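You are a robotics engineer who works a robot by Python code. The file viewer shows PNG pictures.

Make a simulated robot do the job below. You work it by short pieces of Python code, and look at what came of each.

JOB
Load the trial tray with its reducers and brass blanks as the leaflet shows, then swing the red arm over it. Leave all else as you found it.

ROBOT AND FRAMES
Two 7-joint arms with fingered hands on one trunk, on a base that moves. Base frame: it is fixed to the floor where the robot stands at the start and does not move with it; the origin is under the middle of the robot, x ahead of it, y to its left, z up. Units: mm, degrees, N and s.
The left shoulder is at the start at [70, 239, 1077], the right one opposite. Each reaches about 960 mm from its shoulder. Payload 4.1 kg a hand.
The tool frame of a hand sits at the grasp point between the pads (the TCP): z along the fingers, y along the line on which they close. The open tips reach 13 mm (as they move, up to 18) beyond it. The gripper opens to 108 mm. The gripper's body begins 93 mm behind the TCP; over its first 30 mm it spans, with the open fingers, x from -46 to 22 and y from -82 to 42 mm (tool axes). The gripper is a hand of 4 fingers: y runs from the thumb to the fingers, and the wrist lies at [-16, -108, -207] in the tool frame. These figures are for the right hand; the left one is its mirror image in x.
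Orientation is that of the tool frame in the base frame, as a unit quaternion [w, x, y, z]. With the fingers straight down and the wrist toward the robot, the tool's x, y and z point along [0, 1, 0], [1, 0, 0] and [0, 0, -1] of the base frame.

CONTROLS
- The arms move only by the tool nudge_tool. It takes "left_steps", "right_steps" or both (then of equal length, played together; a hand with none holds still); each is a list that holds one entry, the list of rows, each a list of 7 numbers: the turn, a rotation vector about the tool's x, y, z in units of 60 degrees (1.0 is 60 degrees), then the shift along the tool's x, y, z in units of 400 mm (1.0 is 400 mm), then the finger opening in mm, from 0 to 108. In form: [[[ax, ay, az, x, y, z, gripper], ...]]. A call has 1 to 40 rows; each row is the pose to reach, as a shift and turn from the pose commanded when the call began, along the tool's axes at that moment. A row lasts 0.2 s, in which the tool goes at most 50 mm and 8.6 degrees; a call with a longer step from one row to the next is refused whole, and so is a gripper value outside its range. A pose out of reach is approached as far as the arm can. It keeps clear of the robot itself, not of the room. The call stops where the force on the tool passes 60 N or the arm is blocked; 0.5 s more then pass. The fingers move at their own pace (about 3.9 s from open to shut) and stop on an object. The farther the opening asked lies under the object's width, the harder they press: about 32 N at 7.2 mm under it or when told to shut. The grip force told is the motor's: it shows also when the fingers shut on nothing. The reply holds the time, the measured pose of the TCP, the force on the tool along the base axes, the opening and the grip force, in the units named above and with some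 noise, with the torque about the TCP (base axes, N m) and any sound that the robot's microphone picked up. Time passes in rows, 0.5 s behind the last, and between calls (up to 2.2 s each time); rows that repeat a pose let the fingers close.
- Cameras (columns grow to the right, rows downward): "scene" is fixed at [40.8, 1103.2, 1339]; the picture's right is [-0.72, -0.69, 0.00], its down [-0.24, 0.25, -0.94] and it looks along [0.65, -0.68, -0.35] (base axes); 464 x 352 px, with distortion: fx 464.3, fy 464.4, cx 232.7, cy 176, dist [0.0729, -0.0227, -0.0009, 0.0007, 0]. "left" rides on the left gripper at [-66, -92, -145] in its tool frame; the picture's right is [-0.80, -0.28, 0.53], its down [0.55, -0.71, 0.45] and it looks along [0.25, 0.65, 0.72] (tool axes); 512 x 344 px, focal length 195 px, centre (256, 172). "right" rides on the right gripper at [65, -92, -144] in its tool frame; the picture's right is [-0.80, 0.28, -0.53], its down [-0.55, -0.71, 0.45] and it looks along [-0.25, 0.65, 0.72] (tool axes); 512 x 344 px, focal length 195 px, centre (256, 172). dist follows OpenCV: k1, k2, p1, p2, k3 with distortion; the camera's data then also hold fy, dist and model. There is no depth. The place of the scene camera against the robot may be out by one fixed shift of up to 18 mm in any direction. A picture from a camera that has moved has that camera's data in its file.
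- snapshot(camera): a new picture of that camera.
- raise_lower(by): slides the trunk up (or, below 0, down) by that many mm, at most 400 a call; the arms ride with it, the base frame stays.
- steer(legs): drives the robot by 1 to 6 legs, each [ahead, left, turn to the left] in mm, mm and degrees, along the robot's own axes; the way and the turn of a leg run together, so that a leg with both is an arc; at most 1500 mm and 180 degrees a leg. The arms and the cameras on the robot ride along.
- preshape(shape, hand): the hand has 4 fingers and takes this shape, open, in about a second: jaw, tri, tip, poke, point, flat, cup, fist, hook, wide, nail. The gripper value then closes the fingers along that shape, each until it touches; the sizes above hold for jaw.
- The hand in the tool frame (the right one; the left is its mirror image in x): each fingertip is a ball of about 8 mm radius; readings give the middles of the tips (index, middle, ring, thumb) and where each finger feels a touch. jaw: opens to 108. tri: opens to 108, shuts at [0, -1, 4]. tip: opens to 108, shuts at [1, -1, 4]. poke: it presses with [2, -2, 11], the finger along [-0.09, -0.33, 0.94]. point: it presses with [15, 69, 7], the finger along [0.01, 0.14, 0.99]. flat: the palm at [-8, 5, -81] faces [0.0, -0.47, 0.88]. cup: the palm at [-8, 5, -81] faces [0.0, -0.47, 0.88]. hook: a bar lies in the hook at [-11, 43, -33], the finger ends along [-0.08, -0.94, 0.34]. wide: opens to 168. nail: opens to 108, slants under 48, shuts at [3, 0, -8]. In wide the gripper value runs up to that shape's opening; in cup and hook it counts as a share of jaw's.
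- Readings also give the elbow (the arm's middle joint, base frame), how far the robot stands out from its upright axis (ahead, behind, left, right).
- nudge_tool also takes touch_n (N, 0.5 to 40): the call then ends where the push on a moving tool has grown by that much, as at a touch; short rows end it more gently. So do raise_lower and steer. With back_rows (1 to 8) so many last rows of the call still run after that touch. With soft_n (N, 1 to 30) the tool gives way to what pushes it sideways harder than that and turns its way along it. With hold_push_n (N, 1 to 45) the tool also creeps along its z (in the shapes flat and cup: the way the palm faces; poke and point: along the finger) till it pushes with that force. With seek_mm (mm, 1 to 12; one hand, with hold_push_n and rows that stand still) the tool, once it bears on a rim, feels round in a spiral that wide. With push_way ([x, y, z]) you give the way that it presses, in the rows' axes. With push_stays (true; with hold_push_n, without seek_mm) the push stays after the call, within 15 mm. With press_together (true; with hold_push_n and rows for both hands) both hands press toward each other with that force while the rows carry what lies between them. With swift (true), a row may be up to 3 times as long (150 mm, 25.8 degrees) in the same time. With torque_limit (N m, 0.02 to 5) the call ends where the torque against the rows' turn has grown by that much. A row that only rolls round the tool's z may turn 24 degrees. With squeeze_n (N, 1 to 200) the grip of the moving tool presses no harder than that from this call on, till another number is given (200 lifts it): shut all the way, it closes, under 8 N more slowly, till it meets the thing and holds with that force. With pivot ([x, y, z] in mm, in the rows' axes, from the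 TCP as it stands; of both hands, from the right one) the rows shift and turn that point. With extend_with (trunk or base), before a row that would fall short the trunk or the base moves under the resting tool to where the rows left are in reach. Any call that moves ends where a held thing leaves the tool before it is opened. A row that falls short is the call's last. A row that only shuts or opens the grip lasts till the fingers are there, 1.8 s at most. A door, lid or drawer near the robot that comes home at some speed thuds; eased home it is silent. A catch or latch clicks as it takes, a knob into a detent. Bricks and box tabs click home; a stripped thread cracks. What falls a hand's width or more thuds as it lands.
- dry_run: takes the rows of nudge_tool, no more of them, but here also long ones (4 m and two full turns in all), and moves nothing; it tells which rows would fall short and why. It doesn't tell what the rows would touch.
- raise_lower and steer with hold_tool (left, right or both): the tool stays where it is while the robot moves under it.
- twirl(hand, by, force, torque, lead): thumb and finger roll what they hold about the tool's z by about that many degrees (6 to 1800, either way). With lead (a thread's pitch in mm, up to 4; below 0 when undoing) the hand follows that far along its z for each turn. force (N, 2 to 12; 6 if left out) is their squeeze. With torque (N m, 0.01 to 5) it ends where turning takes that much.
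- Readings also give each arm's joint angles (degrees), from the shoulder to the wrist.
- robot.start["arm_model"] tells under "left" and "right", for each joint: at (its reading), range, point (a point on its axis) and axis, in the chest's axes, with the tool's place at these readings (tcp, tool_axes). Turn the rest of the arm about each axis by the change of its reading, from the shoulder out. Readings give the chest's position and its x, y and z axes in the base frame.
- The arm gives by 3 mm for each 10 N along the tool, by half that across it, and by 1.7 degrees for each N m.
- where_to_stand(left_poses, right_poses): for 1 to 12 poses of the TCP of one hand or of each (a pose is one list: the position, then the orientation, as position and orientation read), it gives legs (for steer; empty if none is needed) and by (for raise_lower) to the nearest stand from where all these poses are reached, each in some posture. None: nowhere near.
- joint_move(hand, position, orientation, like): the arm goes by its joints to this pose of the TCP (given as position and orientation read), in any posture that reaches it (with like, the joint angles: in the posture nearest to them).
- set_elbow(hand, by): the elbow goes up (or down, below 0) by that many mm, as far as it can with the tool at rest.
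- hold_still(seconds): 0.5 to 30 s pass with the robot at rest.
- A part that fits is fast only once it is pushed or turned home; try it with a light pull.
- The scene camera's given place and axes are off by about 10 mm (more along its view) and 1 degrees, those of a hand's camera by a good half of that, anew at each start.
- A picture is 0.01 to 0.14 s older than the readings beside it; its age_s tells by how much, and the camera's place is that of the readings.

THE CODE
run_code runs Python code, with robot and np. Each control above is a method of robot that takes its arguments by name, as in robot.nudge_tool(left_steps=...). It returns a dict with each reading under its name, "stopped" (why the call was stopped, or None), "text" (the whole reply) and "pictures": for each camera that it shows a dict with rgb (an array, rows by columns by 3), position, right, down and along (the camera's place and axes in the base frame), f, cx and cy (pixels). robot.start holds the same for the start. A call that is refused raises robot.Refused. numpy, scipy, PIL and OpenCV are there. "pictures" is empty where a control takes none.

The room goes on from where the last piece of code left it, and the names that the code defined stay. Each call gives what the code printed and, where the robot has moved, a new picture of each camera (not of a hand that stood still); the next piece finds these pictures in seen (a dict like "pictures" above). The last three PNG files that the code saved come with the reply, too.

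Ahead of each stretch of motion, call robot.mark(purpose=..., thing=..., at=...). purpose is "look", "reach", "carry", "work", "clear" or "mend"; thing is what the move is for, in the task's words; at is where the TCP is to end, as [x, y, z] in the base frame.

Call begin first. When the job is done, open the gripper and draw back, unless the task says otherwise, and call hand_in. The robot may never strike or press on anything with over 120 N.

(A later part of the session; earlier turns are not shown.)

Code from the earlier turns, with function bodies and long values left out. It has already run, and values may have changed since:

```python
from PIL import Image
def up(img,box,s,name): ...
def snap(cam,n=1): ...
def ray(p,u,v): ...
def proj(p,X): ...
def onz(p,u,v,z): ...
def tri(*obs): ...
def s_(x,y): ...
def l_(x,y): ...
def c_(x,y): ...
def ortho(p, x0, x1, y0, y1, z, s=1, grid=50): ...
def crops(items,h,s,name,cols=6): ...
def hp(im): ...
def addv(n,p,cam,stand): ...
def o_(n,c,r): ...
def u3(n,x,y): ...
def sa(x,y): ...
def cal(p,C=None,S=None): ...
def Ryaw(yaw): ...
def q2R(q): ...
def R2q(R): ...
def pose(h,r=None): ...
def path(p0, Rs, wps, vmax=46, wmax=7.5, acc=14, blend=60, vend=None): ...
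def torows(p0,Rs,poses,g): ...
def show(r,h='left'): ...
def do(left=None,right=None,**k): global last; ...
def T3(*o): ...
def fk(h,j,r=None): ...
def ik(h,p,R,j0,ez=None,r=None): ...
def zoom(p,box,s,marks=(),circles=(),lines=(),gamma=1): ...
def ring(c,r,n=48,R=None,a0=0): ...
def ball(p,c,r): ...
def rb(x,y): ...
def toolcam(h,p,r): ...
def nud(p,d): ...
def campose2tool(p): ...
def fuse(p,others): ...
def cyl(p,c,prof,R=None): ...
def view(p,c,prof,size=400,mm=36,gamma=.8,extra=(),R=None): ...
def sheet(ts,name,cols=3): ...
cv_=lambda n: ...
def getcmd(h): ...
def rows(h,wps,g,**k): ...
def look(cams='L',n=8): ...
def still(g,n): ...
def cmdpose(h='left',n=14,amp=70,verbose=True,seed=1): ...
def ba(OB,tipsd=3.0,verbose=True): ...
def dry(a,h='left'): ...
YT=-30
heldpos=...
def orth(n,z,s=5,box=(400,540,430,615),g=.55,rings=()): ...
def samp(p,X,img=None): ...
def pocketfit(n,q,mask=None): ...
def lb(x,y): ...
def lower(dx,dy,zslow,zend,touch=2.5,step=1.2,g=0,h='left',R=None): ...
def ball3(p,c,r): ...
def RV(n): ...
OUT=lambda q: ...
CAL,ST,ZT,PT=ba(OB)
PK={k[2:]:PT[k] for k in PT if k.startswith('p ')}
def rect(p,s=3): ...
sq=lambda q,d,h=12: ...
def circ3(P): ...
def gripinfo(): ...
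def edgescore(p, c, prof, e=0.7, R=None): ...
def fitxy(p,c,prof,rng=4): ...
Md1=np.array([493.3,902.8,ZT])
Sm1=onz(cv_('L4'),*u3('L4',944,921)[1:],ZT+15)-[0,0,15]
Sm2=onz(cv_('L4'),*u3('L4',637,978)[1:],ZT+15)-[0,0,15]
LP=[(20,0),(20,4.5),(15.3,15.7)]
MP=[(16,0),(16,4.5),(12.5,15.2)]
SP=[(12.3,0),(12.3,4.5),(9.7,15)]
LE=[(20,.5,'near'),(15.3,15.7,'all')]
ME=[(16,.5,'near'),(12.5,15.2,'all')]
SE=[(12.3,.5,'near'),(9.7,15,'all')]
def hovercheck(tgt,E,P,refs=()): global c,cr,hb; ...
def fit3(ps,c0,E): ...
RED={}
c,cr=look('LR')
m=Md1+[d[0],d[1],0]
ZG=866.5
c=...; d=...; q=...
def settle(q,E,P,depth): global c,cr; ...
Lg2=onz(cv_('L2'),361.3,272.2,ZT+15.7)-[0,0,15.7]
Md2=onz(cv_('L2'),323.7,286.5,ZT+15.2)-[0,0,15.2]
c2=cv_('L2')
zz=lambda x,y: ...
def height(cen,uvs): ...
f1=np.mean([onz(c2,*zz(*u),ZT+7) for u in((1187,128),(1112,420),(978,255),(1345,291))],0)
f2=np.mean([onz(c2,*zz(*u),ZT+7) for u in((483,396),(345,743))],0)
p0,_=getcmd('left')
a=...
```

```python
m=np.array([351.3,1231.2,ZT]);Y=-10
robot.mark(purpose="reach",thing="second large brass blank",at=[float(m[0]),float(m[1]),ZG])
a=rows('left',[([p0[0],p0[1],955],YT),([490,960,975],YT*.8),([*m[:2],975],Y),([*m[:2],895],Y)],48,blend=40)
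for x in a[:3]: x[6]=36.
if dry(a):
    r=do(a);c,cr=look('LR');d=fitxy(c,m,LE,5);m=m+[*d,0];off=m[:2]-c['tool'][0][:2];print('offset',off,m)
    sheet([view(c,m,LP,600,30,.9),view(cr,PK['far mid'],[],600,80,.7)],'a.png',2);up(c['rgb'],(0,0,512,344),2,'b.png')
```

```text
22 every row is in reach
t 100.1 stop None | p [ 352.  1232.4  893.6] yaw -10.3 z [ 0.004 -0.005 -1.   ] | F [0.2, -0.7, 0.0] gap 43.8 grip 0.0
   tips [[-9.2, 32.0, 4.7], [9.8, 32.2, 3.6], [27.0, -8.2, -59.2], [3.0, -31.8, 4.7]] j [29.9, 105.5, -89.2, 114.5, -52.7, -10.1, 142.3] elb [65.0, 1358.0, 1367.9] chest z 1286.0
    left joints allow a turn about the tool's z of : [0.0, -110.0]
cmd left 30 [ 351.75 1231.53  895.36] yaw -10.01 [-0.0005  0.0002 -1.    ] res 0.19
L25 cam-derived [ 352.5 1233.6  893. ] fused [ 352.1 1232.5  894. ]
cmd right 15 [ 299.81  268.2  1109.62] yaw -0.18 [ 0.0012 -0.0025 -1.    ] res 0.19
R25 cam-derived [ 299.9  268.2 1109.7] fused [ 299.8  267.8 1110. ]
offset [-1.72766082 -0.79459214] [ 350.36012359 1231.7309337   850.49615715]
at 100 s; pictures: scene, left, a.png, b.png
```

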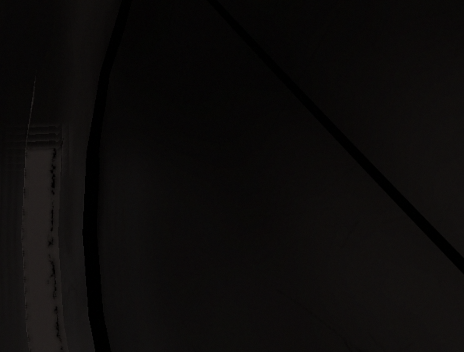

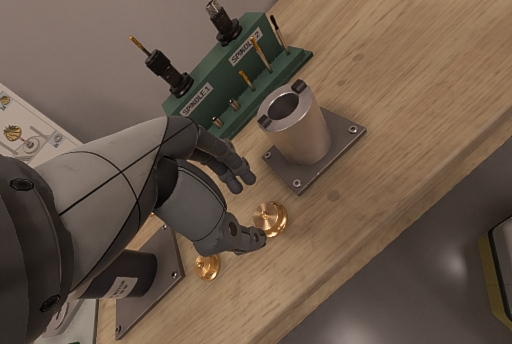

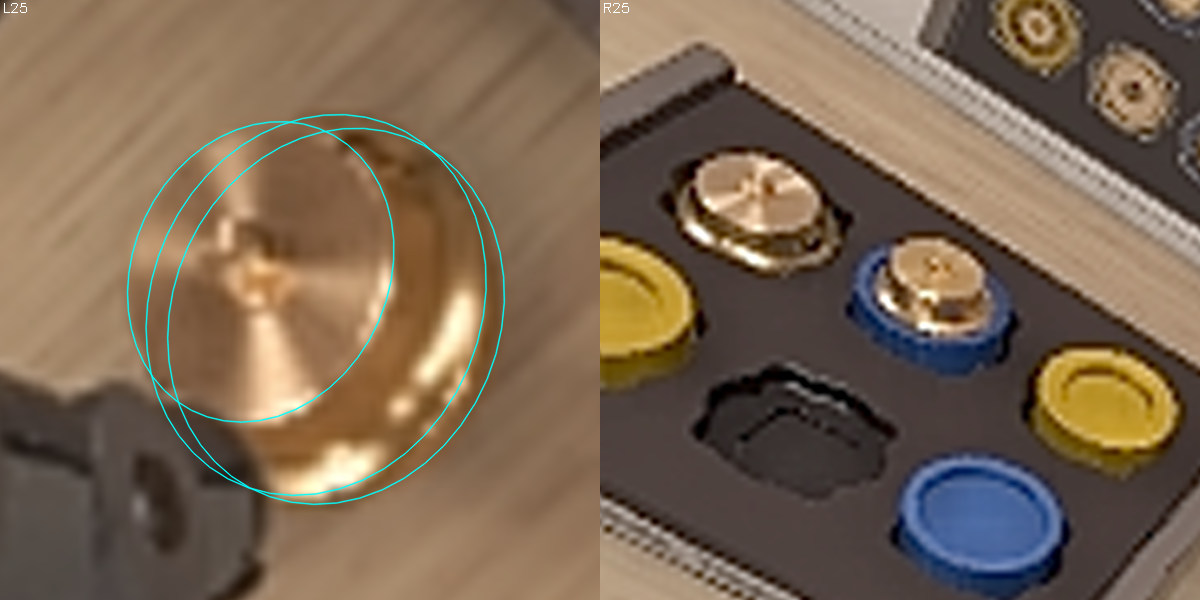

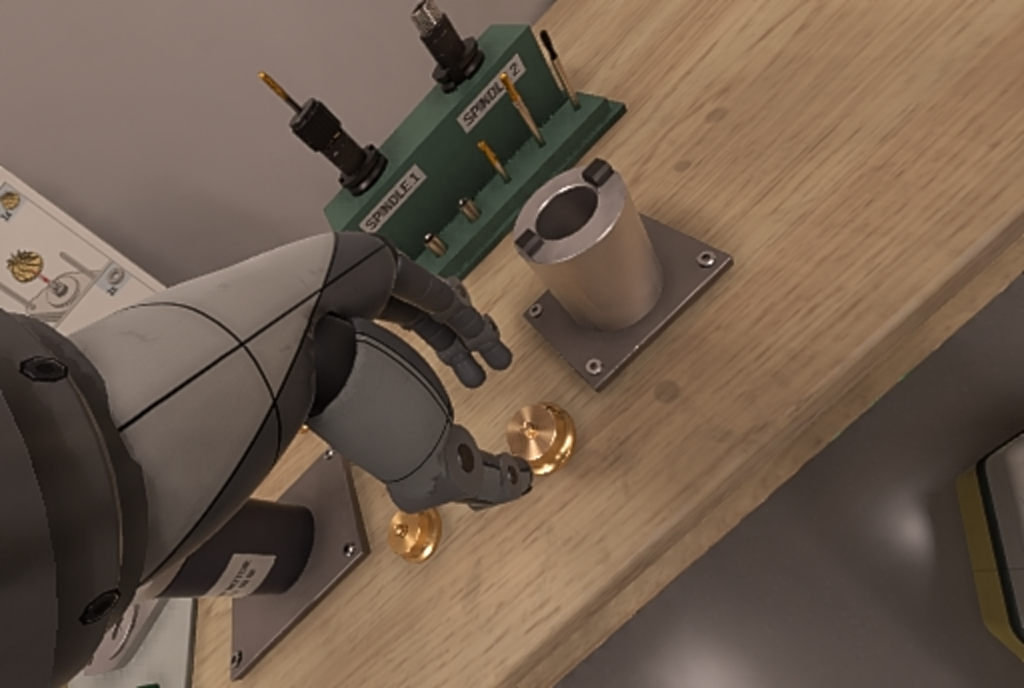

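```python
p0,_=getcmd('left')
a=rows('left',[([p0[0]+off[0],p0[1]+off[1],867.4],Y)],48,acc=8)
if dry(a):
    r=do(a);r=do(still(0,1),squeeze_n=8)
    if gripinfo():
        c,=look('L');zg=c['tool'][0][2]-ZT
        q=PK['near mid'];robot.mark(purpose="carry",thing="second large brass blank",at=[float(q[0]),float(q[1]),886])
        tg=q[:2]+[-.3,0];p0,_=getcmd('left')
        a=rows('left',[([*p0[:2],980],Y),([490,960,980],YT*.8),([*tg,945],YT),([*tg,897],YT)],0,blend=35,acc=12)
        if dry(a):
            r=do(a);hovercheck(q,LE,LP,('near right','near left','far right'))
```

```text
4 every row is in reach
t 101.2 stop None | p [ 350.3 1231.4  865.4] yaw -10.3 z [ 0.001 -0.004 -1.   ] | F [0.0, -0.3, -0.4] gap 43.8 grip 0.2
   tips [[-9.2, 32.0, 4.7], [9.8, 32.2, 3.6], [27.0, -8.2, -59.2], [3.0, -31.8, 4.7]] j [27.4, 101.8, -88.8, 111.8, -54.8, -12.3, 143.4] elb [77.9, 1360.7, 1343.5] chest z 1286.0
    left joints allow a turn about the tool's z of : [0.0, -110.0]
t 103.1 stop None | p [ 350.8 1230.7  867.1] yaw -10.2 z [ 0.005 -0.003 -1.   ] | F [0.7, 0.7, 0.9] gap 25.3 grip 5.5
   tips [[-10.3, 16.0, 4.6], [9.0, 17.5, 4.5], [26.7, -7.1, -66.0], [1.5, -25.3, 3.2]] j [27.4, 101.9, -88.8, 111.8, -54.8, -12.3, 143.4] elb [75.7, 1364.7, 1341.1] chest z 1286.0
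    left_mean force : [0.1, 0.04, 0.67]
    left_touch : [[-7.2, 13.4, 7.6], [5.1, 16.2, 11.4], None, [0.5, -18.8, 2.5]]
    right_mean force : [0.06, 0.02, 0.24]
    left joints allow a turn about the tool's z of : [0.0, -110.0]
tip circle (array([ 0.9, -3.1]), np.float64(22.2))
touch circle (array([ 2.6, -1.3]), np.float64(17.7))
cmd left 30 [ 350.38 1230.82  867.4 ] yaw -10.03 [ 0.0006 -0.0001 -1.    ] res 0.18
L26 cam-derived [ 350.7 1230.5  865.6] fused [ 350.6 1230.7  866.7]
24 every row is in reach
t 108.6 stop None | p [434.  520.3 898.2] yaw -29.8 z [ 0.005 -0.001 -1.   ] | F [0.0, -0.5, -0.7] gap 22.9 grip 7.9
   tips [[-10.3, 16.0, 4.6], [10.6, 15.8, 3.6], [27.9, -5.1, -69.8], [1.1, -23.7, 3.2]] j [60.6, 5.7, -86.0, 101.6, 20.7, -81.5, 81.7] elb [372.7, 928.7, 1093.1] chest z 1286.5
    left_touch : [[-6.4, 11.1, 4.2], [6.0, 11.7, 3.7], None, [0.5, -18.0, 2.6]]
    left joints allow a turn about the tool's z of : [70.0, -80.0]
tip circle (array([-0. , -2.5]), np.float64(21.2))
touch circle (array([ 0.5, -2.6]), np.float64(15.4))
cmd left 30 [434.61 520.72 897.05] yaw -29.96 [ 0.0001  0.0005 -1.    ] res 0.18
L27 cam-derived [435.2 519.7 897.6] fused [434.6 520.2 897.6]
cmd right 15 [ 299.81  268.2  1109.62] yaw -0.18 [ 0.0012 -0.0025 -1.    ] res 0.19
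R27 cam-derived [ 300.5  267.8 1109.4] fused [ 300.3  267.8 1109.6]
held [434.7 520.2 881.4] target [435.3 521.2 872.1]
L27 part [-1.22  0.02] slope [0.79 0.08] refs [('near right', array([ 0.42, -0.26])), ('near left', array([0.38, 0.11])), ('far right', array([ 0.38, -0.9 ]))]
R27 part [-0.99  0.57] slope [0.63 0.52] refs [('near right', array([0.28, 0.5 ])), ('near left', array([ 1.  , -0.11])), ('far right', array([ 0.02, -0.4 ]))]
at 109 s; pictures: scene, left, a.png
```

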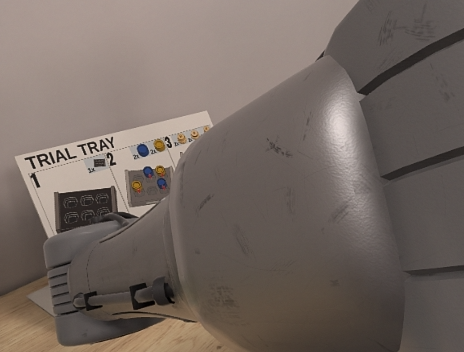

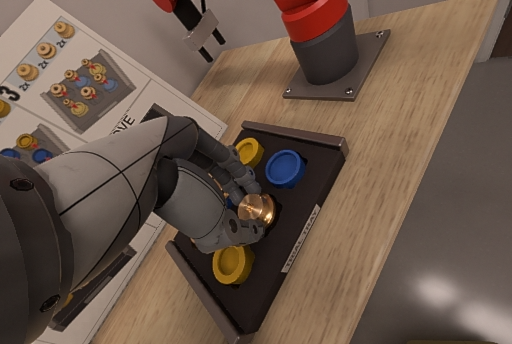

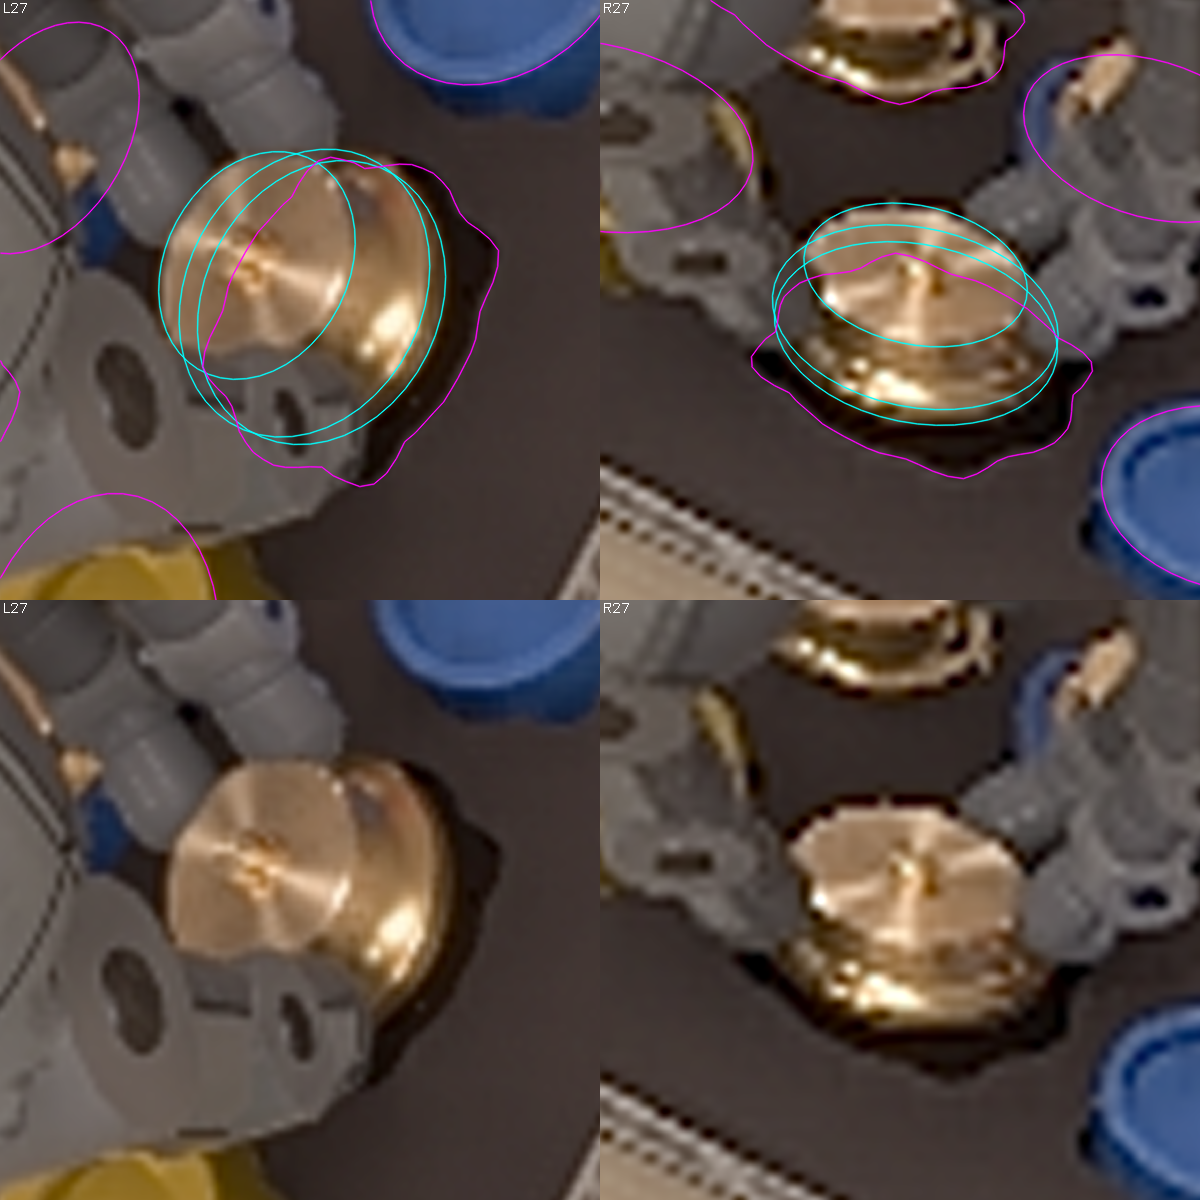

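```python
r=lower(1.5,-.3,889.6,885.4)
if getcmd('left')[0][2]<886.8:
    robot.mark(purpose="clear",thing="second large brass blank",at=[436,520,950])
    r=do(still(39,1))
c,cr=look('LR')
d=fit3([c,cr],q-[0,0,7.5],LE[1:]);print(d)
sheet([view(p,q-[0,0,7.5],P,600,36,.7,extra=[OUT(q)] if P else []) for P in(LP,[]) for p in(c,cr)],'a.png',2)
d=fit3([cv_(n) for n in('L2','L25','L26')],Md2,ME[1:]);print(d,Md2+d)
sheet([view(cv_(n),Md2+d,MP,400,28,.9) for n in('L2','L25','L26')],'b.png',3)
```

```text
t 110.1 stop None | p [437.4 520.2 885.5] yaw -29.8 z [ 0.005 -0.001 -1.   ] | F [-0.7, 0.7, -0.1] gap 21.2 grip 8.0
   tips [[-10.3, 16.0, 4.6], [8.8, 17.4, 4.8], [27.9, -5.1, -69.8], [1.1, -23.7, 3.2]] j [59.8, 5.6, -86.7, 100.2, 19.9, -80.1, 81.5] elb [369.8, 930.1, 1089.2] chest z 1286.5
    left_touch : [[-7.3, 11.3, 3.7], [6.2, 11.8, 4.6], None, [0.0, -17.7, 3.6]]
    left joints allow a turn about the tool's z of : [70.0, -80.0]
cmd left 30 [436.17 520.66 885.92] yaw -30.03 [ 0.0007 -0.0005 -1.    ] res 0.2
t 111.6 stop None | p [437.7 519.9 885.5] yaw -29.8 z [ 0.005 -0.001 -1.   ] | F [0.4, 0.4, 0.5] gap 39.5 grip 0.0
   tips [[-8.8, 26.7, 3.3], [9.9, 28.0, 4.4], [26.8, -8.2, -59.9], [1.7, -27.5, 3.7]] j [59.8, 5.6, -86.6, 100.1, 19.9, -80.1, 81.5] elb [369.8, 930.1, 1089.2] chest z 1286.5
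    left_mean force : [0.19, -0.01, -0.32]
    right_mean force : [-0.15, 0.18, -0.18]
    left joints allow a turn about the tool's z of : [70.0, -80.0]
cmd left 30 [436.44 520.77 885.84] yaw -30.01 [ 0.0007 -0.0009 -1.    ] res 0.21
L28 cam-derived [437.9 519.6 885.2] fused [437.4 520.1 885.5]
cmd right 15 [ 299.81  268.2  1109.62] yaw -0.18 [ 0.0012 -0.0025 -1.    ] res 0.19
R28 cam-derived [ 300.5  267.8 1109.4] fused [ 300.3  267.9 1109.6]
[-0.2303706  -0.88767863  0.62868065]
[-1.92927184 -0.34909197  2.18953052] [ 353.76316831 1326.29184555  852.68568767]
at 112 s; pictures: scene, left, a.png, b.png
```

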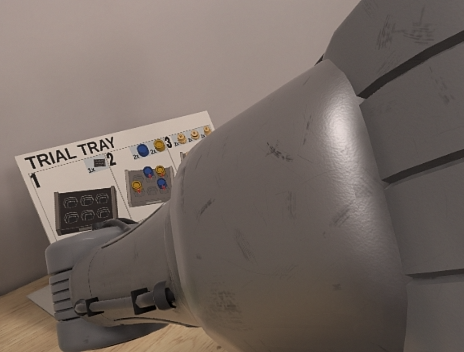

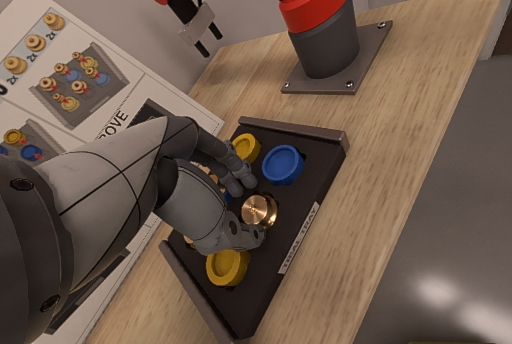

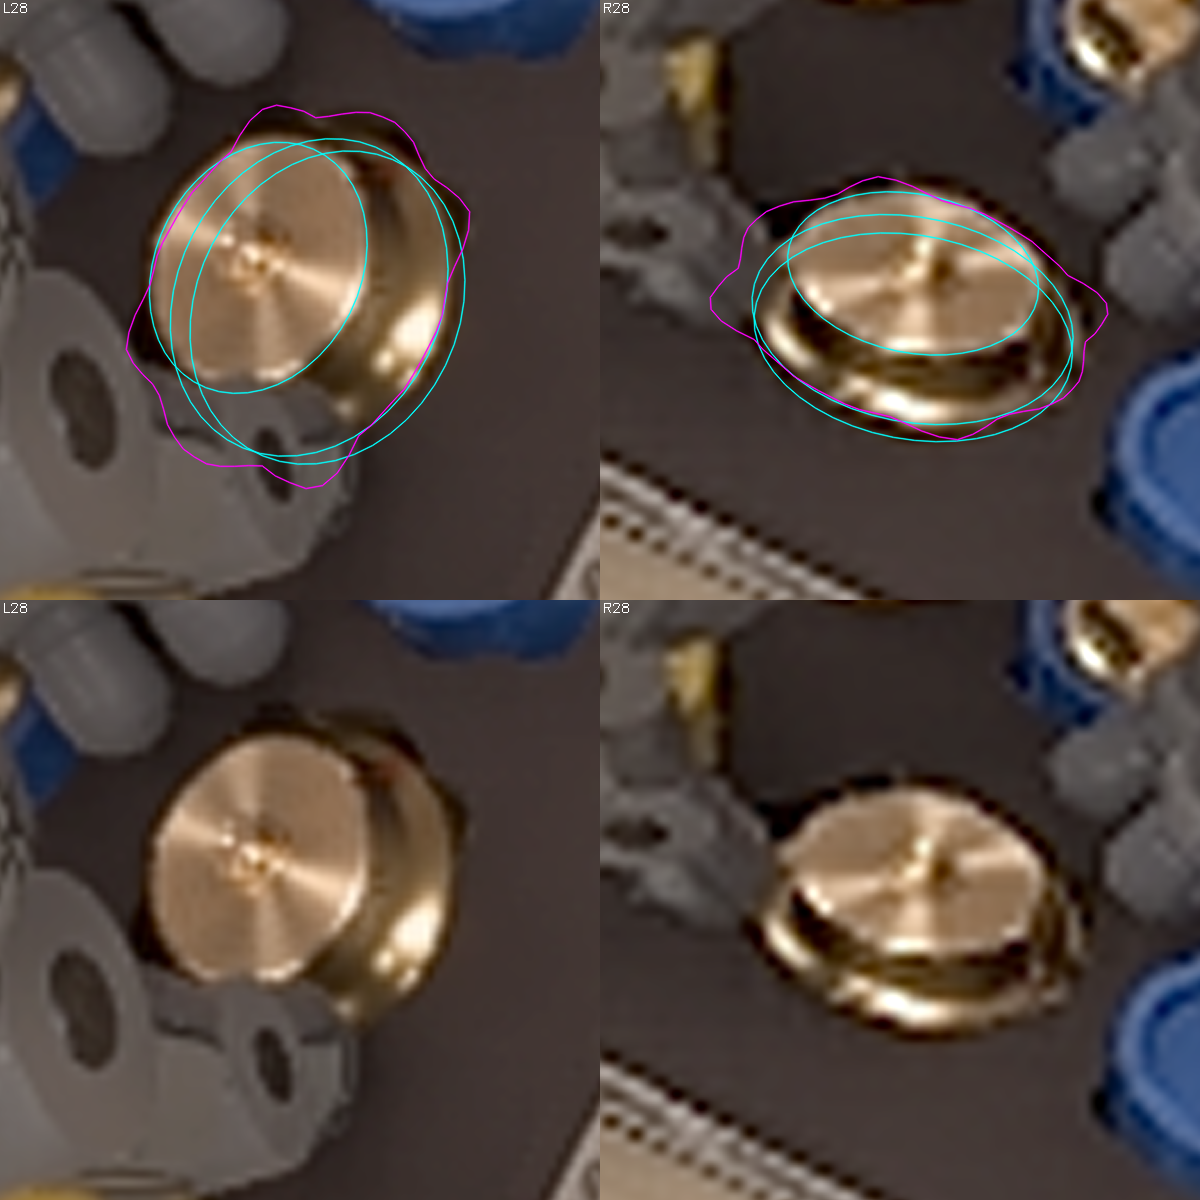

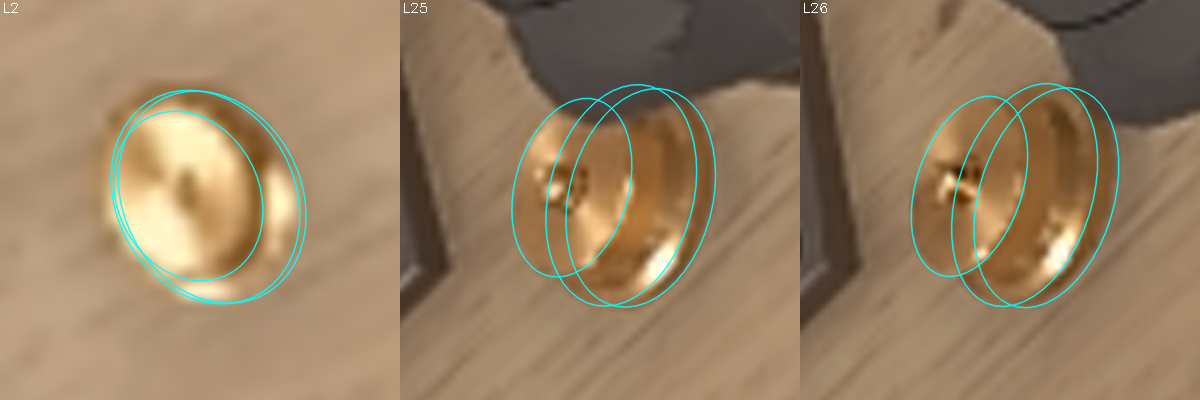

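```python
m=np.array([355,1326.5,ZT]);Y=-25
robot.mark(purpose="reach",thing="second medium brass blank",at=[float(m[0]),float(m[1]),ZG])
p0,_=getcmd('left')
a=rows('left',[([p0[0],p0[1],960],YT),([490,960,975],YT),([*m[:2],970],Y),([*m[:2],895],Y)],42,blend=38)
for x in a[:3]: x[6]=39.
if dry(a):
    r=do(a);c,cr=look('LR');d=fitxy(c,m,ME,5);m=m+[*d,0];off=m[:2]-c['tool'][0][:2];print('offset',off,m)
    sheet([view(c,m,MP,600,30,.9),view(cr,PK['near mid'],[],600,90,.7)],'a.png',2)
```

```text
24 every row is in reach
t 118.2 stop None | p [ 355.6 1327.4  896.2] yaw -25.2 z [-0.004 -0.    -1.   ] | F [-0.3, 0.4, 0.3] gap 40.7 grip 0.0
   tips [[-8.4, 28.1, 3.6], [9.3, 29.8, 4.2], [26.8, -8.2, -59.9], [1.7, -29.5, 2.9]] j [-20.7, 103.4, -37.0, 106.0, 20.0, 11.4, 55.4] elb [33.5, 1358.8, 1352.3] chest z 1287.8
    left joints allow a turn about the tool's z of : [330.0, -160.0]
cmd left 30 [ 354.71 1326.61  895.81] yaw -25.02 [-0.0011  0.0005 -1.    ] res 0.21
L29 cam-derived [ 356.9 1326.8  895.2] fused [ 355.7 1326.9  895.7]
cmd right 15 [ 299.81  268.2  1109.62] yaw -0.18 [ 0.0012 -0.0025 -1.    ] res 0.19
R29 cam-derived [ 300.7  268.8 1110.4] fused [ 300.3  268.4 1110. ]
offset [-1.07997564  0.7918734 ] [ 354.65215389 1327.71928893  850.49615715]
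at 118 s; pictures: scene, left, a.png
```

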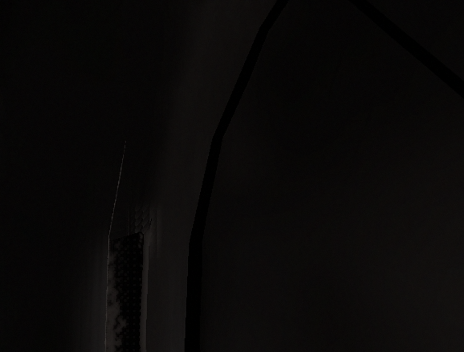

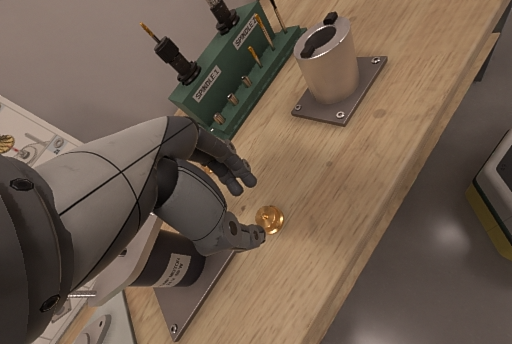

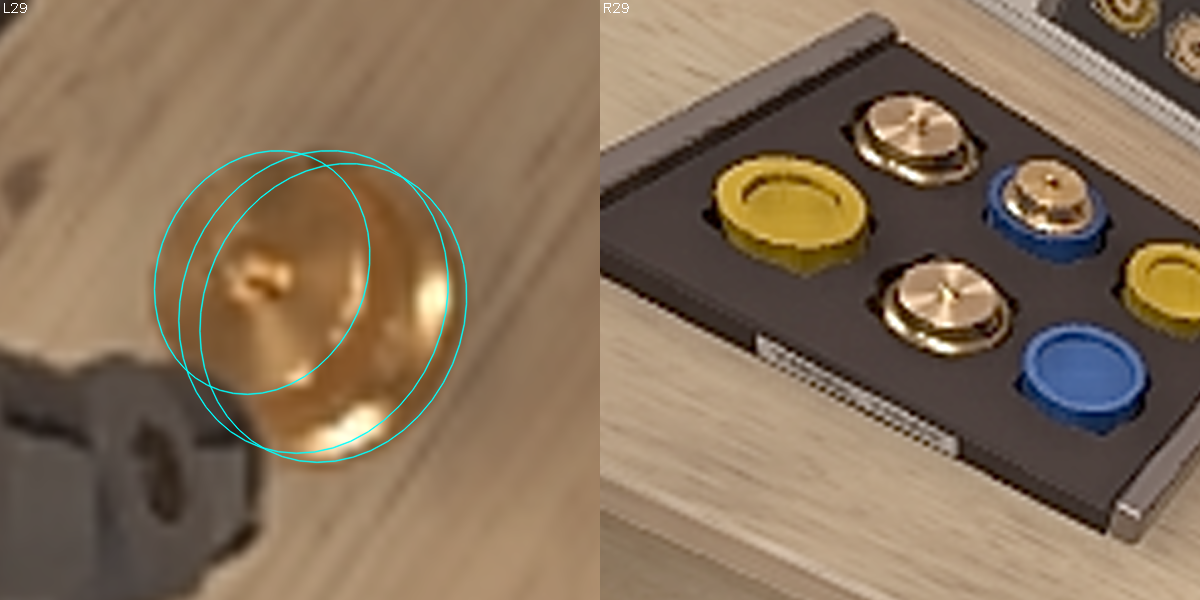

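```python
p0,_=getcmd('left')
a=rows('left',[([p0[0]+off[0],p0[1]+off[1],866.8],Y)],42,acc=8)
if dry(a):
    r=do(a);r=do(still(0,1),squeeze_n=8)
    if gripinfo():
        c,=look('L');zg=c['tool'][0][2]-ZT-.5
        q=RED['near right'];robot.mark(purpose="carry",thing="second medium brass blank",at=[float(q[0]),float(q[1]),895])
        tg=q[:2]+[-.3,0];p0,_=getcmd('left')
        a=rows('left',[([*p0[:2],975],Y),([490,960,980],YT),([*tg,950],YT),([*tg,905],YT)],0,blend=35,acc=12)
        if dry(a):
            r=do(a);hovercheck(q,ME,MP,('near left','near right'))
```

```text
4 every row is in reach
t 119.3 stop None | p [ 355.  1327.2  866.4] yaw -25.2 z [-0.004 -0.    -1.   ] | F [-0.3, 0.4, -0.6] gap 40.7 grip 0.1
   tips [[-8.4, 28.1, 3.6], [9.3, 29.8, 4.2], [26.8, -8.2, -59.9], [1.7, -29.5, 2.9]] j [-14.1, 99.0, -44.0, 102.8, 15.7, 11.1, 56.8] elb [31.7, 1365.8, 1322.1] chest z 1287.8
    left joints allow a turn about the tool's z of : [360.0, -130.0]
t 121.2 stop None | p [ 354.9 1327.2  866.6] yaw -25.2 z [-0.002 -0.001 -1.   ] | F [0.2, -0.6, 0.3] gap 18.4 grip 5.3
   tips [[-9.0, 13.5, 4.2], [10.1, 16.0, 3.5], [26.6, -8.1, -64.1], [0.9, -20.1, 3.1]] j [-14.2, 99.0, -43.8, 102.9, 15.8, 11.1, 56.7] elb [31.7, 1365.8, 1322.1] chest z 1287.8
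    left_mean force : [-0.02, -0.12, 0.06]
    left_touch : [[-7.4, 8.9, 4.3], [4.9, 13.3, 12.4], None, [0.0, -13.3, 2.7]]
    right_mean force : [0.04, -0.06, -0.1]
    left joints allow a turn about the tool's z of : [360.0, -130.0]
tip circle (array([ 2.7, -1.3]), np.float64(18.9))
touch circle (array([ 2.7, -0.1]), np.float64(13.5))
cmd left 30 [ 353.83 1327.27  866.75] yaw -24.98 [ 0.0009  0.0003 -1.    ] res 0.17
L30 cam-derived [ 355.1 1328.1  867.1] fused [ 354.6 1327.5  866.8]
26 every row is in reach
t 128.2 stop None | p [439.1 467.4 904.2] yaw -29.7 z [-0.004  0.002 -1.   ] | F [-0.1, 0.4, -0.9] gap 15.0 grip 8.3
   tips [[-9.9, 13.4, 5.1], [10.0, 15.1, 4.3], [27.4, -3.8, -70.9], [0.8, -18.9, 4.6]] j [65.1, -1.4, -85.9, 92.2, 24.7, -79.1, 82.3] elb [371.9, 875.8, 1111.6] chest z 1285.7
    left_touch : [[-7.5, 10.5, 5.3], [5.0, 9.9, 5.5], None, [0.2, -13.3, 4.0]]
    left joints allow a turn about the tool's z of : [70.0, -40.0]
tip circle (array([ 1.3, -0.8]), np.float64(18.1))
touch circle (array([-1.8, -0.8]), np.float64(12.7))
cmd left 30 [439.57 466.42 905.19] yaw -29.95 [ 0.0003  0.0007 -1.    ] res 0.25
L31 cam-derived [438.  466.7 904.8] fused [438.9 466.8 904.7]
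cmd right 15 [ 299.81  268.2  1109.62] yaw -0.18 [ 0.0012 -0.0025 -1.    ] res 0.19
R31 cam-derived [ 300.9  266.  1111.2] fused [ 300.3  267.2 1110.2]
held [438.9 466.9 888.9] target [439.8 466.5 864.5]
L31 part [-1.14  0.08] slope [0.79 0.08] refs [('near left', array([0.38, 0.3 ])), ('near right', array([-0.23, -0.07]))]
R31 part [-0.57 -0.76] slope [0.65 0.38] refs [('near left', array([ 2.13, -4.2 ])), ('near right', array([-0.37,  0.6 ]))]
at 128 s; pictures: scene, left, a.png
```

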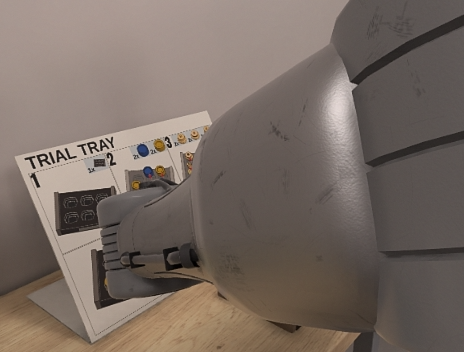

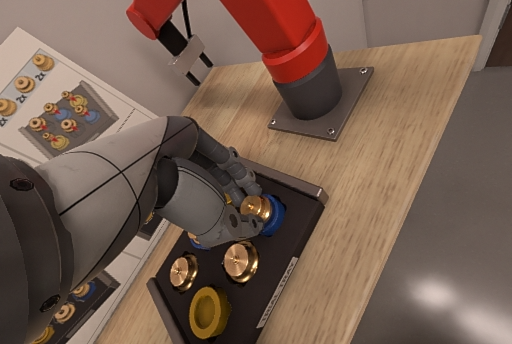

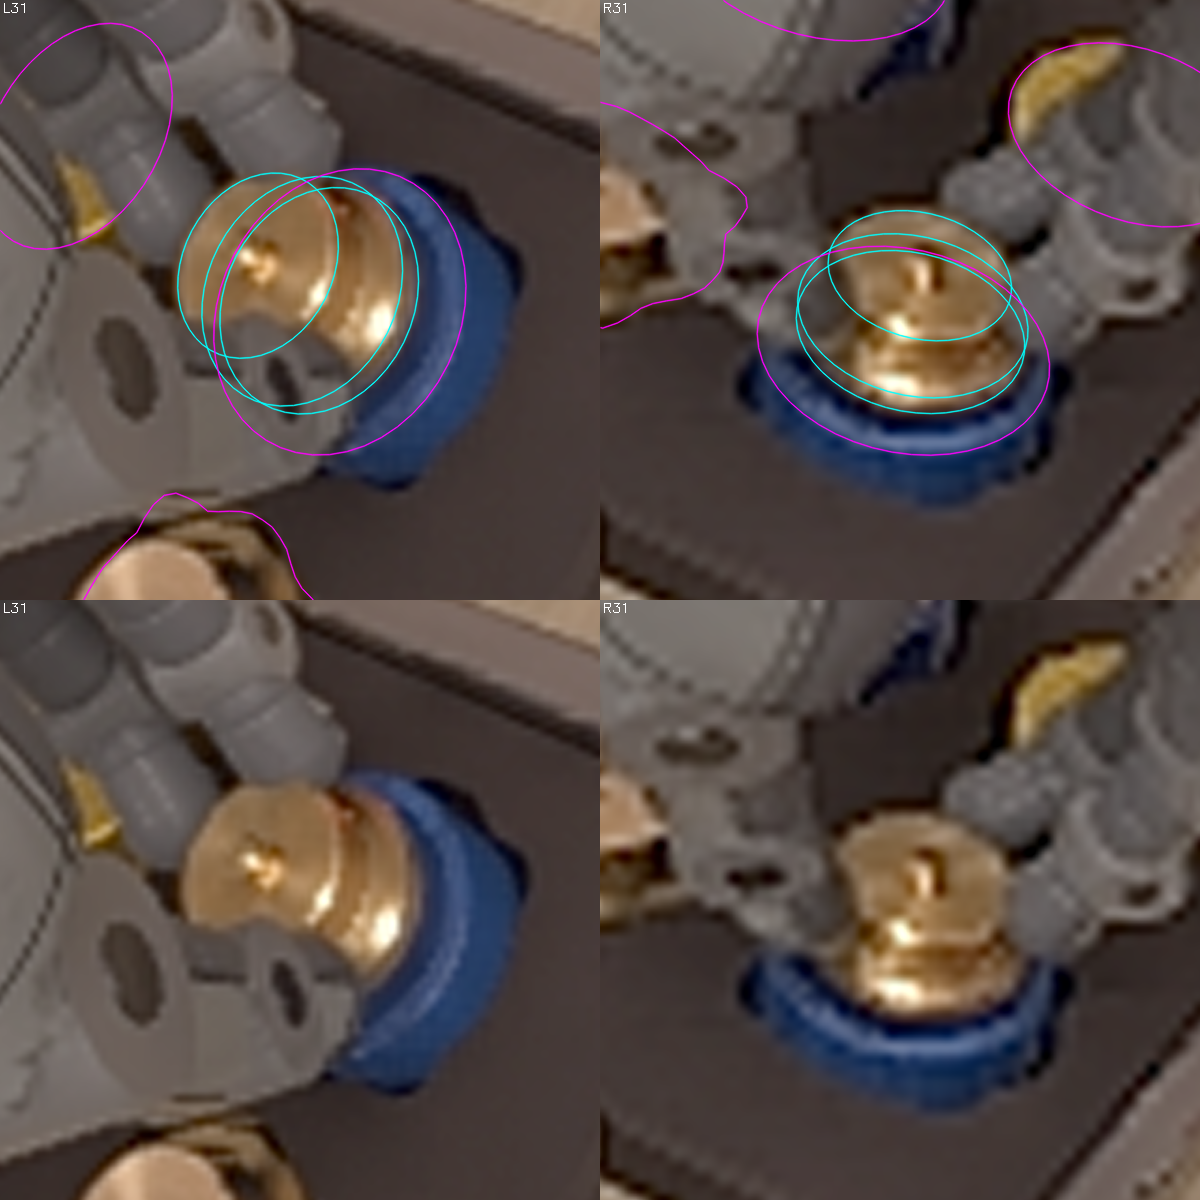

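```python
r=lower(.6,.3,900,895.2)
if getcmd('left')[0][2]<897:
    robot.mark(purpose="clear",thing="second medium brass blank",at=[440,467,950])
    r=do(still(34,1))
settle(q,ME,MP,4.5)
d1=fit3([cv_(n) for n in('L3','L4','L2')],Sm1,SE[1:]);d2=fit3([cv_(n) for n in('L3','L4','L2')],Sm2,SE[1:]);print(Sm1+d1,Sm2+d2)
p0,_=getcmd('left')
a=rows('left',[([p0[0],p0[1],960],YT),([480,900,1000],-10),([480,1200,1030],15),([*Sm1[:2],1020],25),([*Sm1[:2],895],25)],36,blend=38);dry(a)
a=rows('left',[([p0[0],p0[1],960],YT),([480,900,1000],-10),([490,1200,1040],35),([*Sm2[:2],1030],80),([*Sm2[:2],866],80)],36,blend=38);dry(a)
```

```text
t 129.9 stop None | p [440.4 466.4 895.6] yaw -29.7 z [-0.004  0.002 -1.   ] | F [0.7, 0.3, 0.5] gap 16.7 grip 8.2
   tips [[-9.9, 13.4, 5.1], [10.0, 15.1, 4.3], [27.4, -3.8, -70.9], [1.5, -19.0, 3.7]] j [64.4, -1.5, -86.4, 91.1, 24.0, -78.1, 82.3] elb [368.2, 879.7, 1110.9] chest z 1285.7
    left_touch : [[-7.9, 10.5, 5.9], [5.2, 10.4, 4.1], None, [-0.8, -13.2, 3.1]]
    left joints allow a turn about the tool's z of : [70.0, -40.0]
cmd left 30 [440.15 466.59 895.22] yaw -30.01 [-0.0002 -0.0004 -1.    ] res 0.24
t 131.5 stop None | p [440.4 466.2 895.8] yaw -29.7 z [-0.004  0.002 -1.   ] | F [-0.1, -0.1, 0.4] gap 33.5 grip 0.0
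   tips [[-9.4, 25.1, 4.6], [8.9, 23.9, 3.7], [27.8, -8.4, -60.1], [2.3, -26.4, 3.8]] j [64.4, -1.6, -86.4, 91.1, 24.1, -78.1, 82.3] elb [368.2, 879.7, 1110.9] chest z 1285.7
    left_mean force : [-0.01, 0.22, -0.33]
    right_mean force : [0.06, -0.11, -0.13]
    left joints allow a turn about the tool's z of : [70.0, -40.0]
cmd left 30 [440.3  466.65 895.17] yaw -29.97 [ 0.0003  0.0002 -1.    ] res 0.19
L32 cam-derived [440.6 466.1 894.8] fused [440.4 466.3 895.2]
cmd right 15 [ 299.81  268.2  1109.62] yaw -0.18 [ 0.0012 -0.0025 -1.    ] res 0.19
R32 cam-derived [ 300.9  266.  1111.2] fused [ 300.3  267.2 1110.2]
seat offset [ 1.41 -0.06 -0.63]
[ 506.83207974 1331.3686054   845.60976683] [ 521.83132612 1416.54561985  849.61360834]
26 every row is in reach
30 every row is in reach
at 132 s; pictures: scene, left, a.png
```

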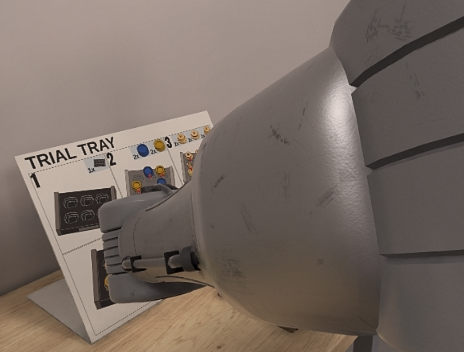

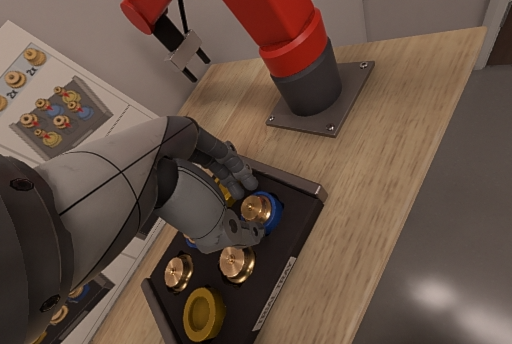

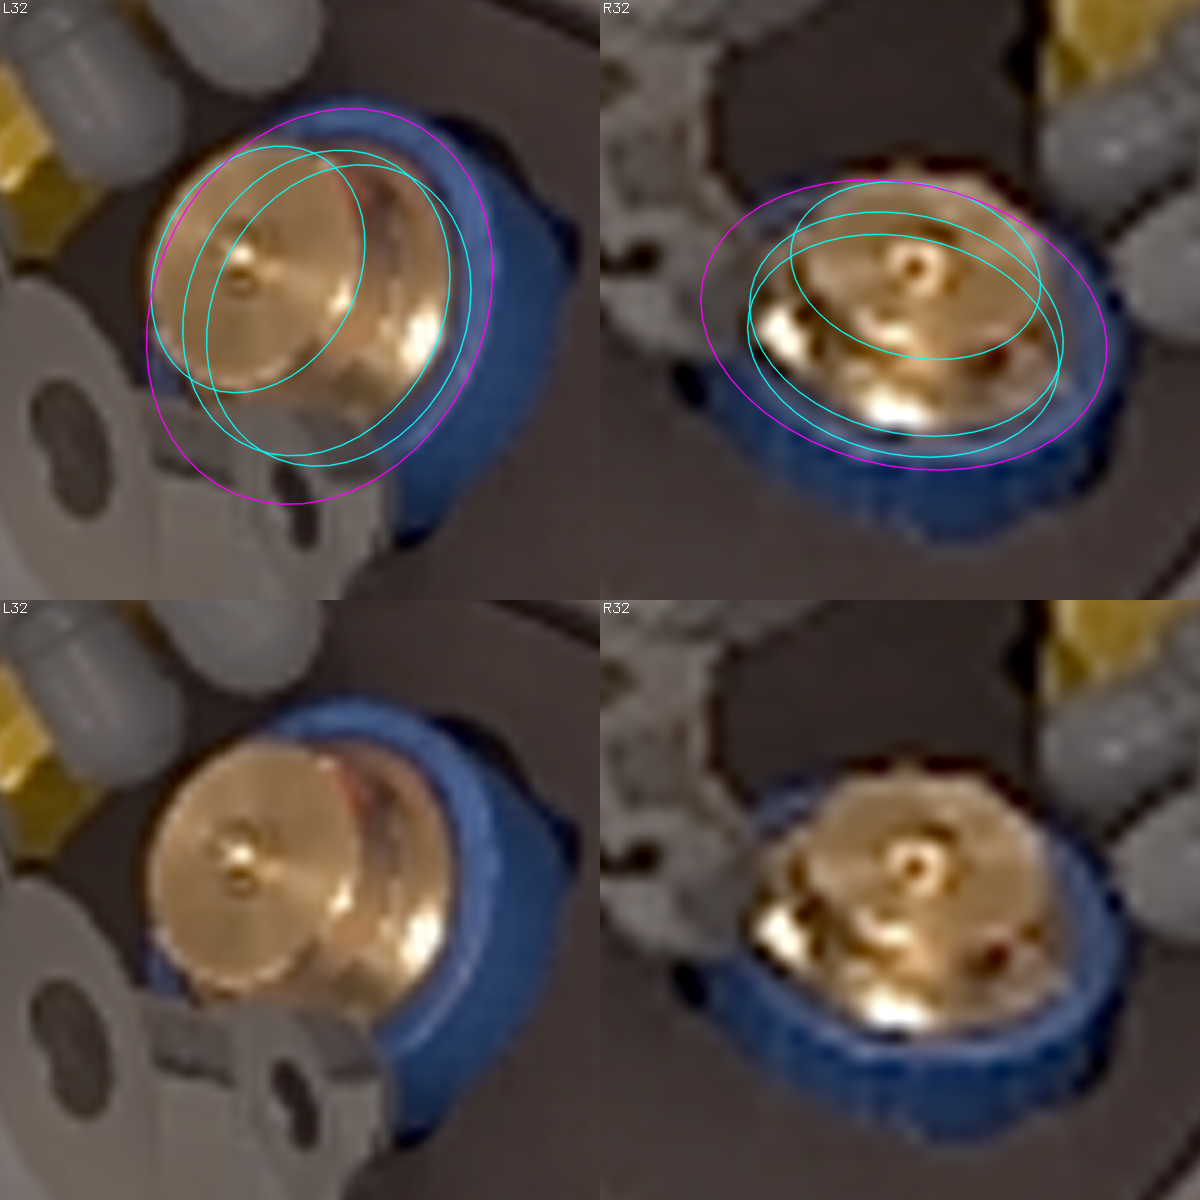

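```python
m=np.array([506.2,1330,ZT]);Y=25
robot.mark(purpose="reach",thing="small brass blank",at=[float(m[0]),float(m[1]),ZG])
a=rows('left',[([p0[0],p0[1],960],YT),([485,950,985],-10),([*m[:2],985],Y),([*m[:2],895],Y)],34,blend=38)
if dry(a):
    r=do(a);c,cr=look('LR');d=fitxy(c,m,SE,4);m=m+[*d,0];off=m[:2]-c['tool'][0][:2];print('offset',off,m)
    sheet([view(c,m,SP,600,30,.9),view(cr,PK['near mid']+[20,-15,0],[],600,95,.7)],'a.png',2)
```

```text
25 every row is in reach
t 137.6 stop None | p [ 504.5 1330.1  895.3] yaw 25.2 z [-0.001 -0.002 -1.   ] | F [0.1, 0.3, -0.4] gap 33.5 grip 0.0
   tips [[-9.4, 25.1, 4.6], [8.9, 23.9, 3.7], [27.8, -8.4, -60.1], [2.3, -26.4, 3.8]] j [24.0, 90.1, -63.5, 105.7, 27.8, -37.0, 89.6] elb [114.3, 1361.8, 1278.9] chest z 1287.4
    left joints allow a turn about the tool's z of : [30.0, -130.0]
cmd left 30 [ 506.58 1330.13  894.97] yaw 24.99 [ 0.001 -0.    -1.   ] res 0.19
L33 cam-derived [ 505.6 1330.9  895. ] fused [ 505.6 1330.4  895.1]
cmd right 15 [ 299.81  268.2  1109.62] yaw -0.18 [ 0.0012 -0.0025 -1.    ] res 0.19
R33 cam-derived [ 300.7  269.4 1110.6] fused [ 300.4  268.8 1110.1]
offset [1.55248721 1.54863359] [ 507.12235392 1331.93735602  850.49615715]
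at 138 s; pictures: scene, left, a.png
```

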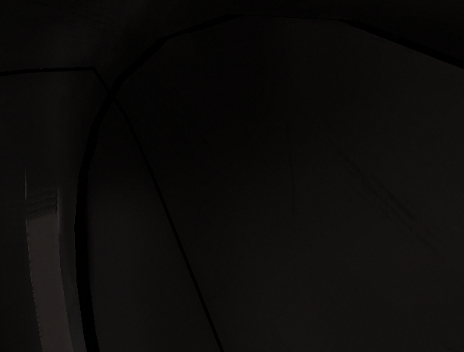

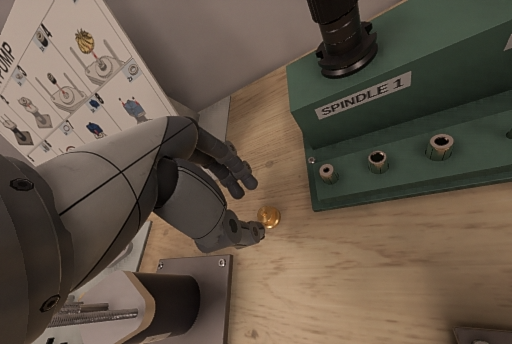

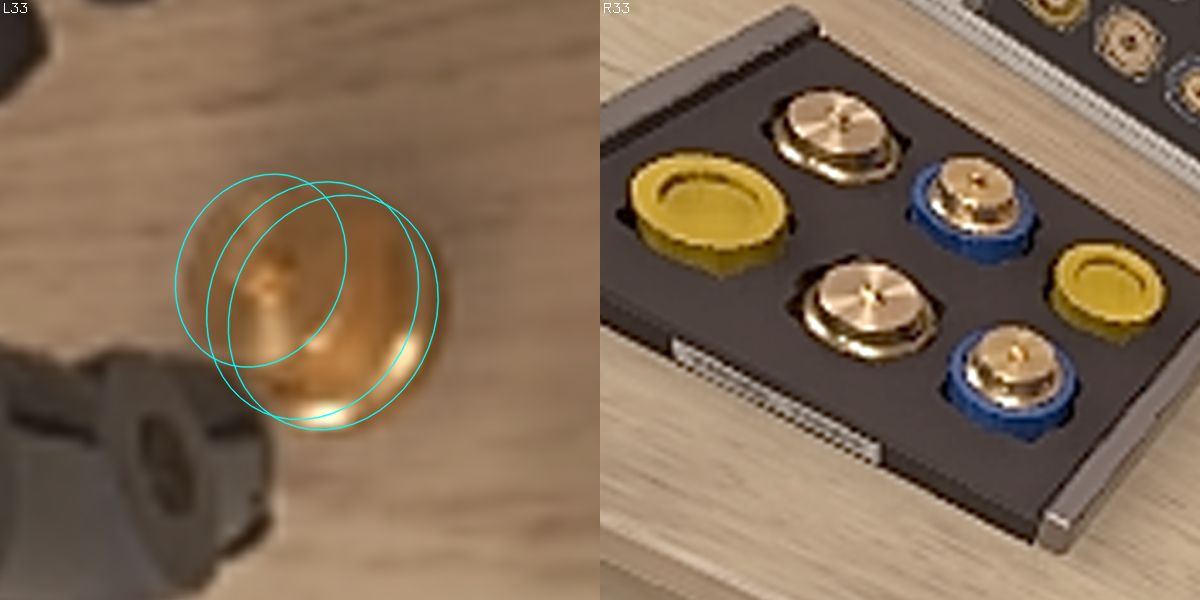

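```python
p0,_=getcmd('left')
a=rows('left',[([p0[0]+.7,p0[1],866.5],Y)],34,acc=8)
if dry(a):
    r=do(a);r=do(still(0,1),squeeze_n=8);gripinfo()
    c,=look('L');zg=c['tool'][0][2]-ZT-.5;hb=heldpos(c,zg,(0,0))
    sheet([view(c,hb,SP,600,30,.9),view(c,hb,[],600,30,.9)],'a.png',2)
```

```text
4 every row is in reach
t 138.6 stop None | p [ 508.8 1330.8  866.5] yaw 25.2 z [-0.001 -0.002 -1.   ] | F [0.1, -0.1, 0.2] gap 33.5 grip 0.1
   tips [[-9.4, 25.1, 4.6], [8.9, 23.9, 3.7], [27.8, -8.4, -60.1], [2.3, -26.4, 3.8]] j [22.5, 86.3, -63.3, 102.0, 25.1, -36.3, 90.1] elb [118.0, 1356.8, 1253.1] chest z 1287.4
    left joints allow a turn about the tool's z of : [30.0, -130.0]
t 140.3 stop None | p [ 508.1 1331.   866.4] yaw 25.2 z [-0.001 -0.002 -1.   ] | F [-0.2, -0.2, 0.7] gap 11.6 grip 5.7
   tips [[-9.4, 14.6, 5.3], [9.2, 13.6, 4.7], [26.8, -7.5, -63.6], [0.7, -14.9, 3.4]] j [22.5, 86.4, -63.3, 102.1, 25.0, -36.3, 90.2] elb [121.2, 1355.0, 1254.4] chest z 1287.4
    left_mean force : [-0.01, 0.04, 0.44]
    left_touch : [[-7.3, 9.1, 4.2], [4.8, 10.3, 11.8], None, [-1.1, -9.7, 4.2]]
    right_mean force : [0.2, 0.05, -0.15]
    left joints allow a turn about the tool's z of : [30.0, -130.0]
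tip circle (array([-0.8,  1.1]), np.float64(16.0))
touch circle (array([-0.4,  1. ]), np.float64(10.7))
cmd left 30 [ 507.07 1330.1   866.57] yaw 25.01 [-0.0017  0.0003 -1.    ] res 0.17
L34 cam-derived [ 508.1 1330.5  865.8] fused [ 507.8 1330.5  866.3]
at 140 s; pictures: scene, left, a.png
```

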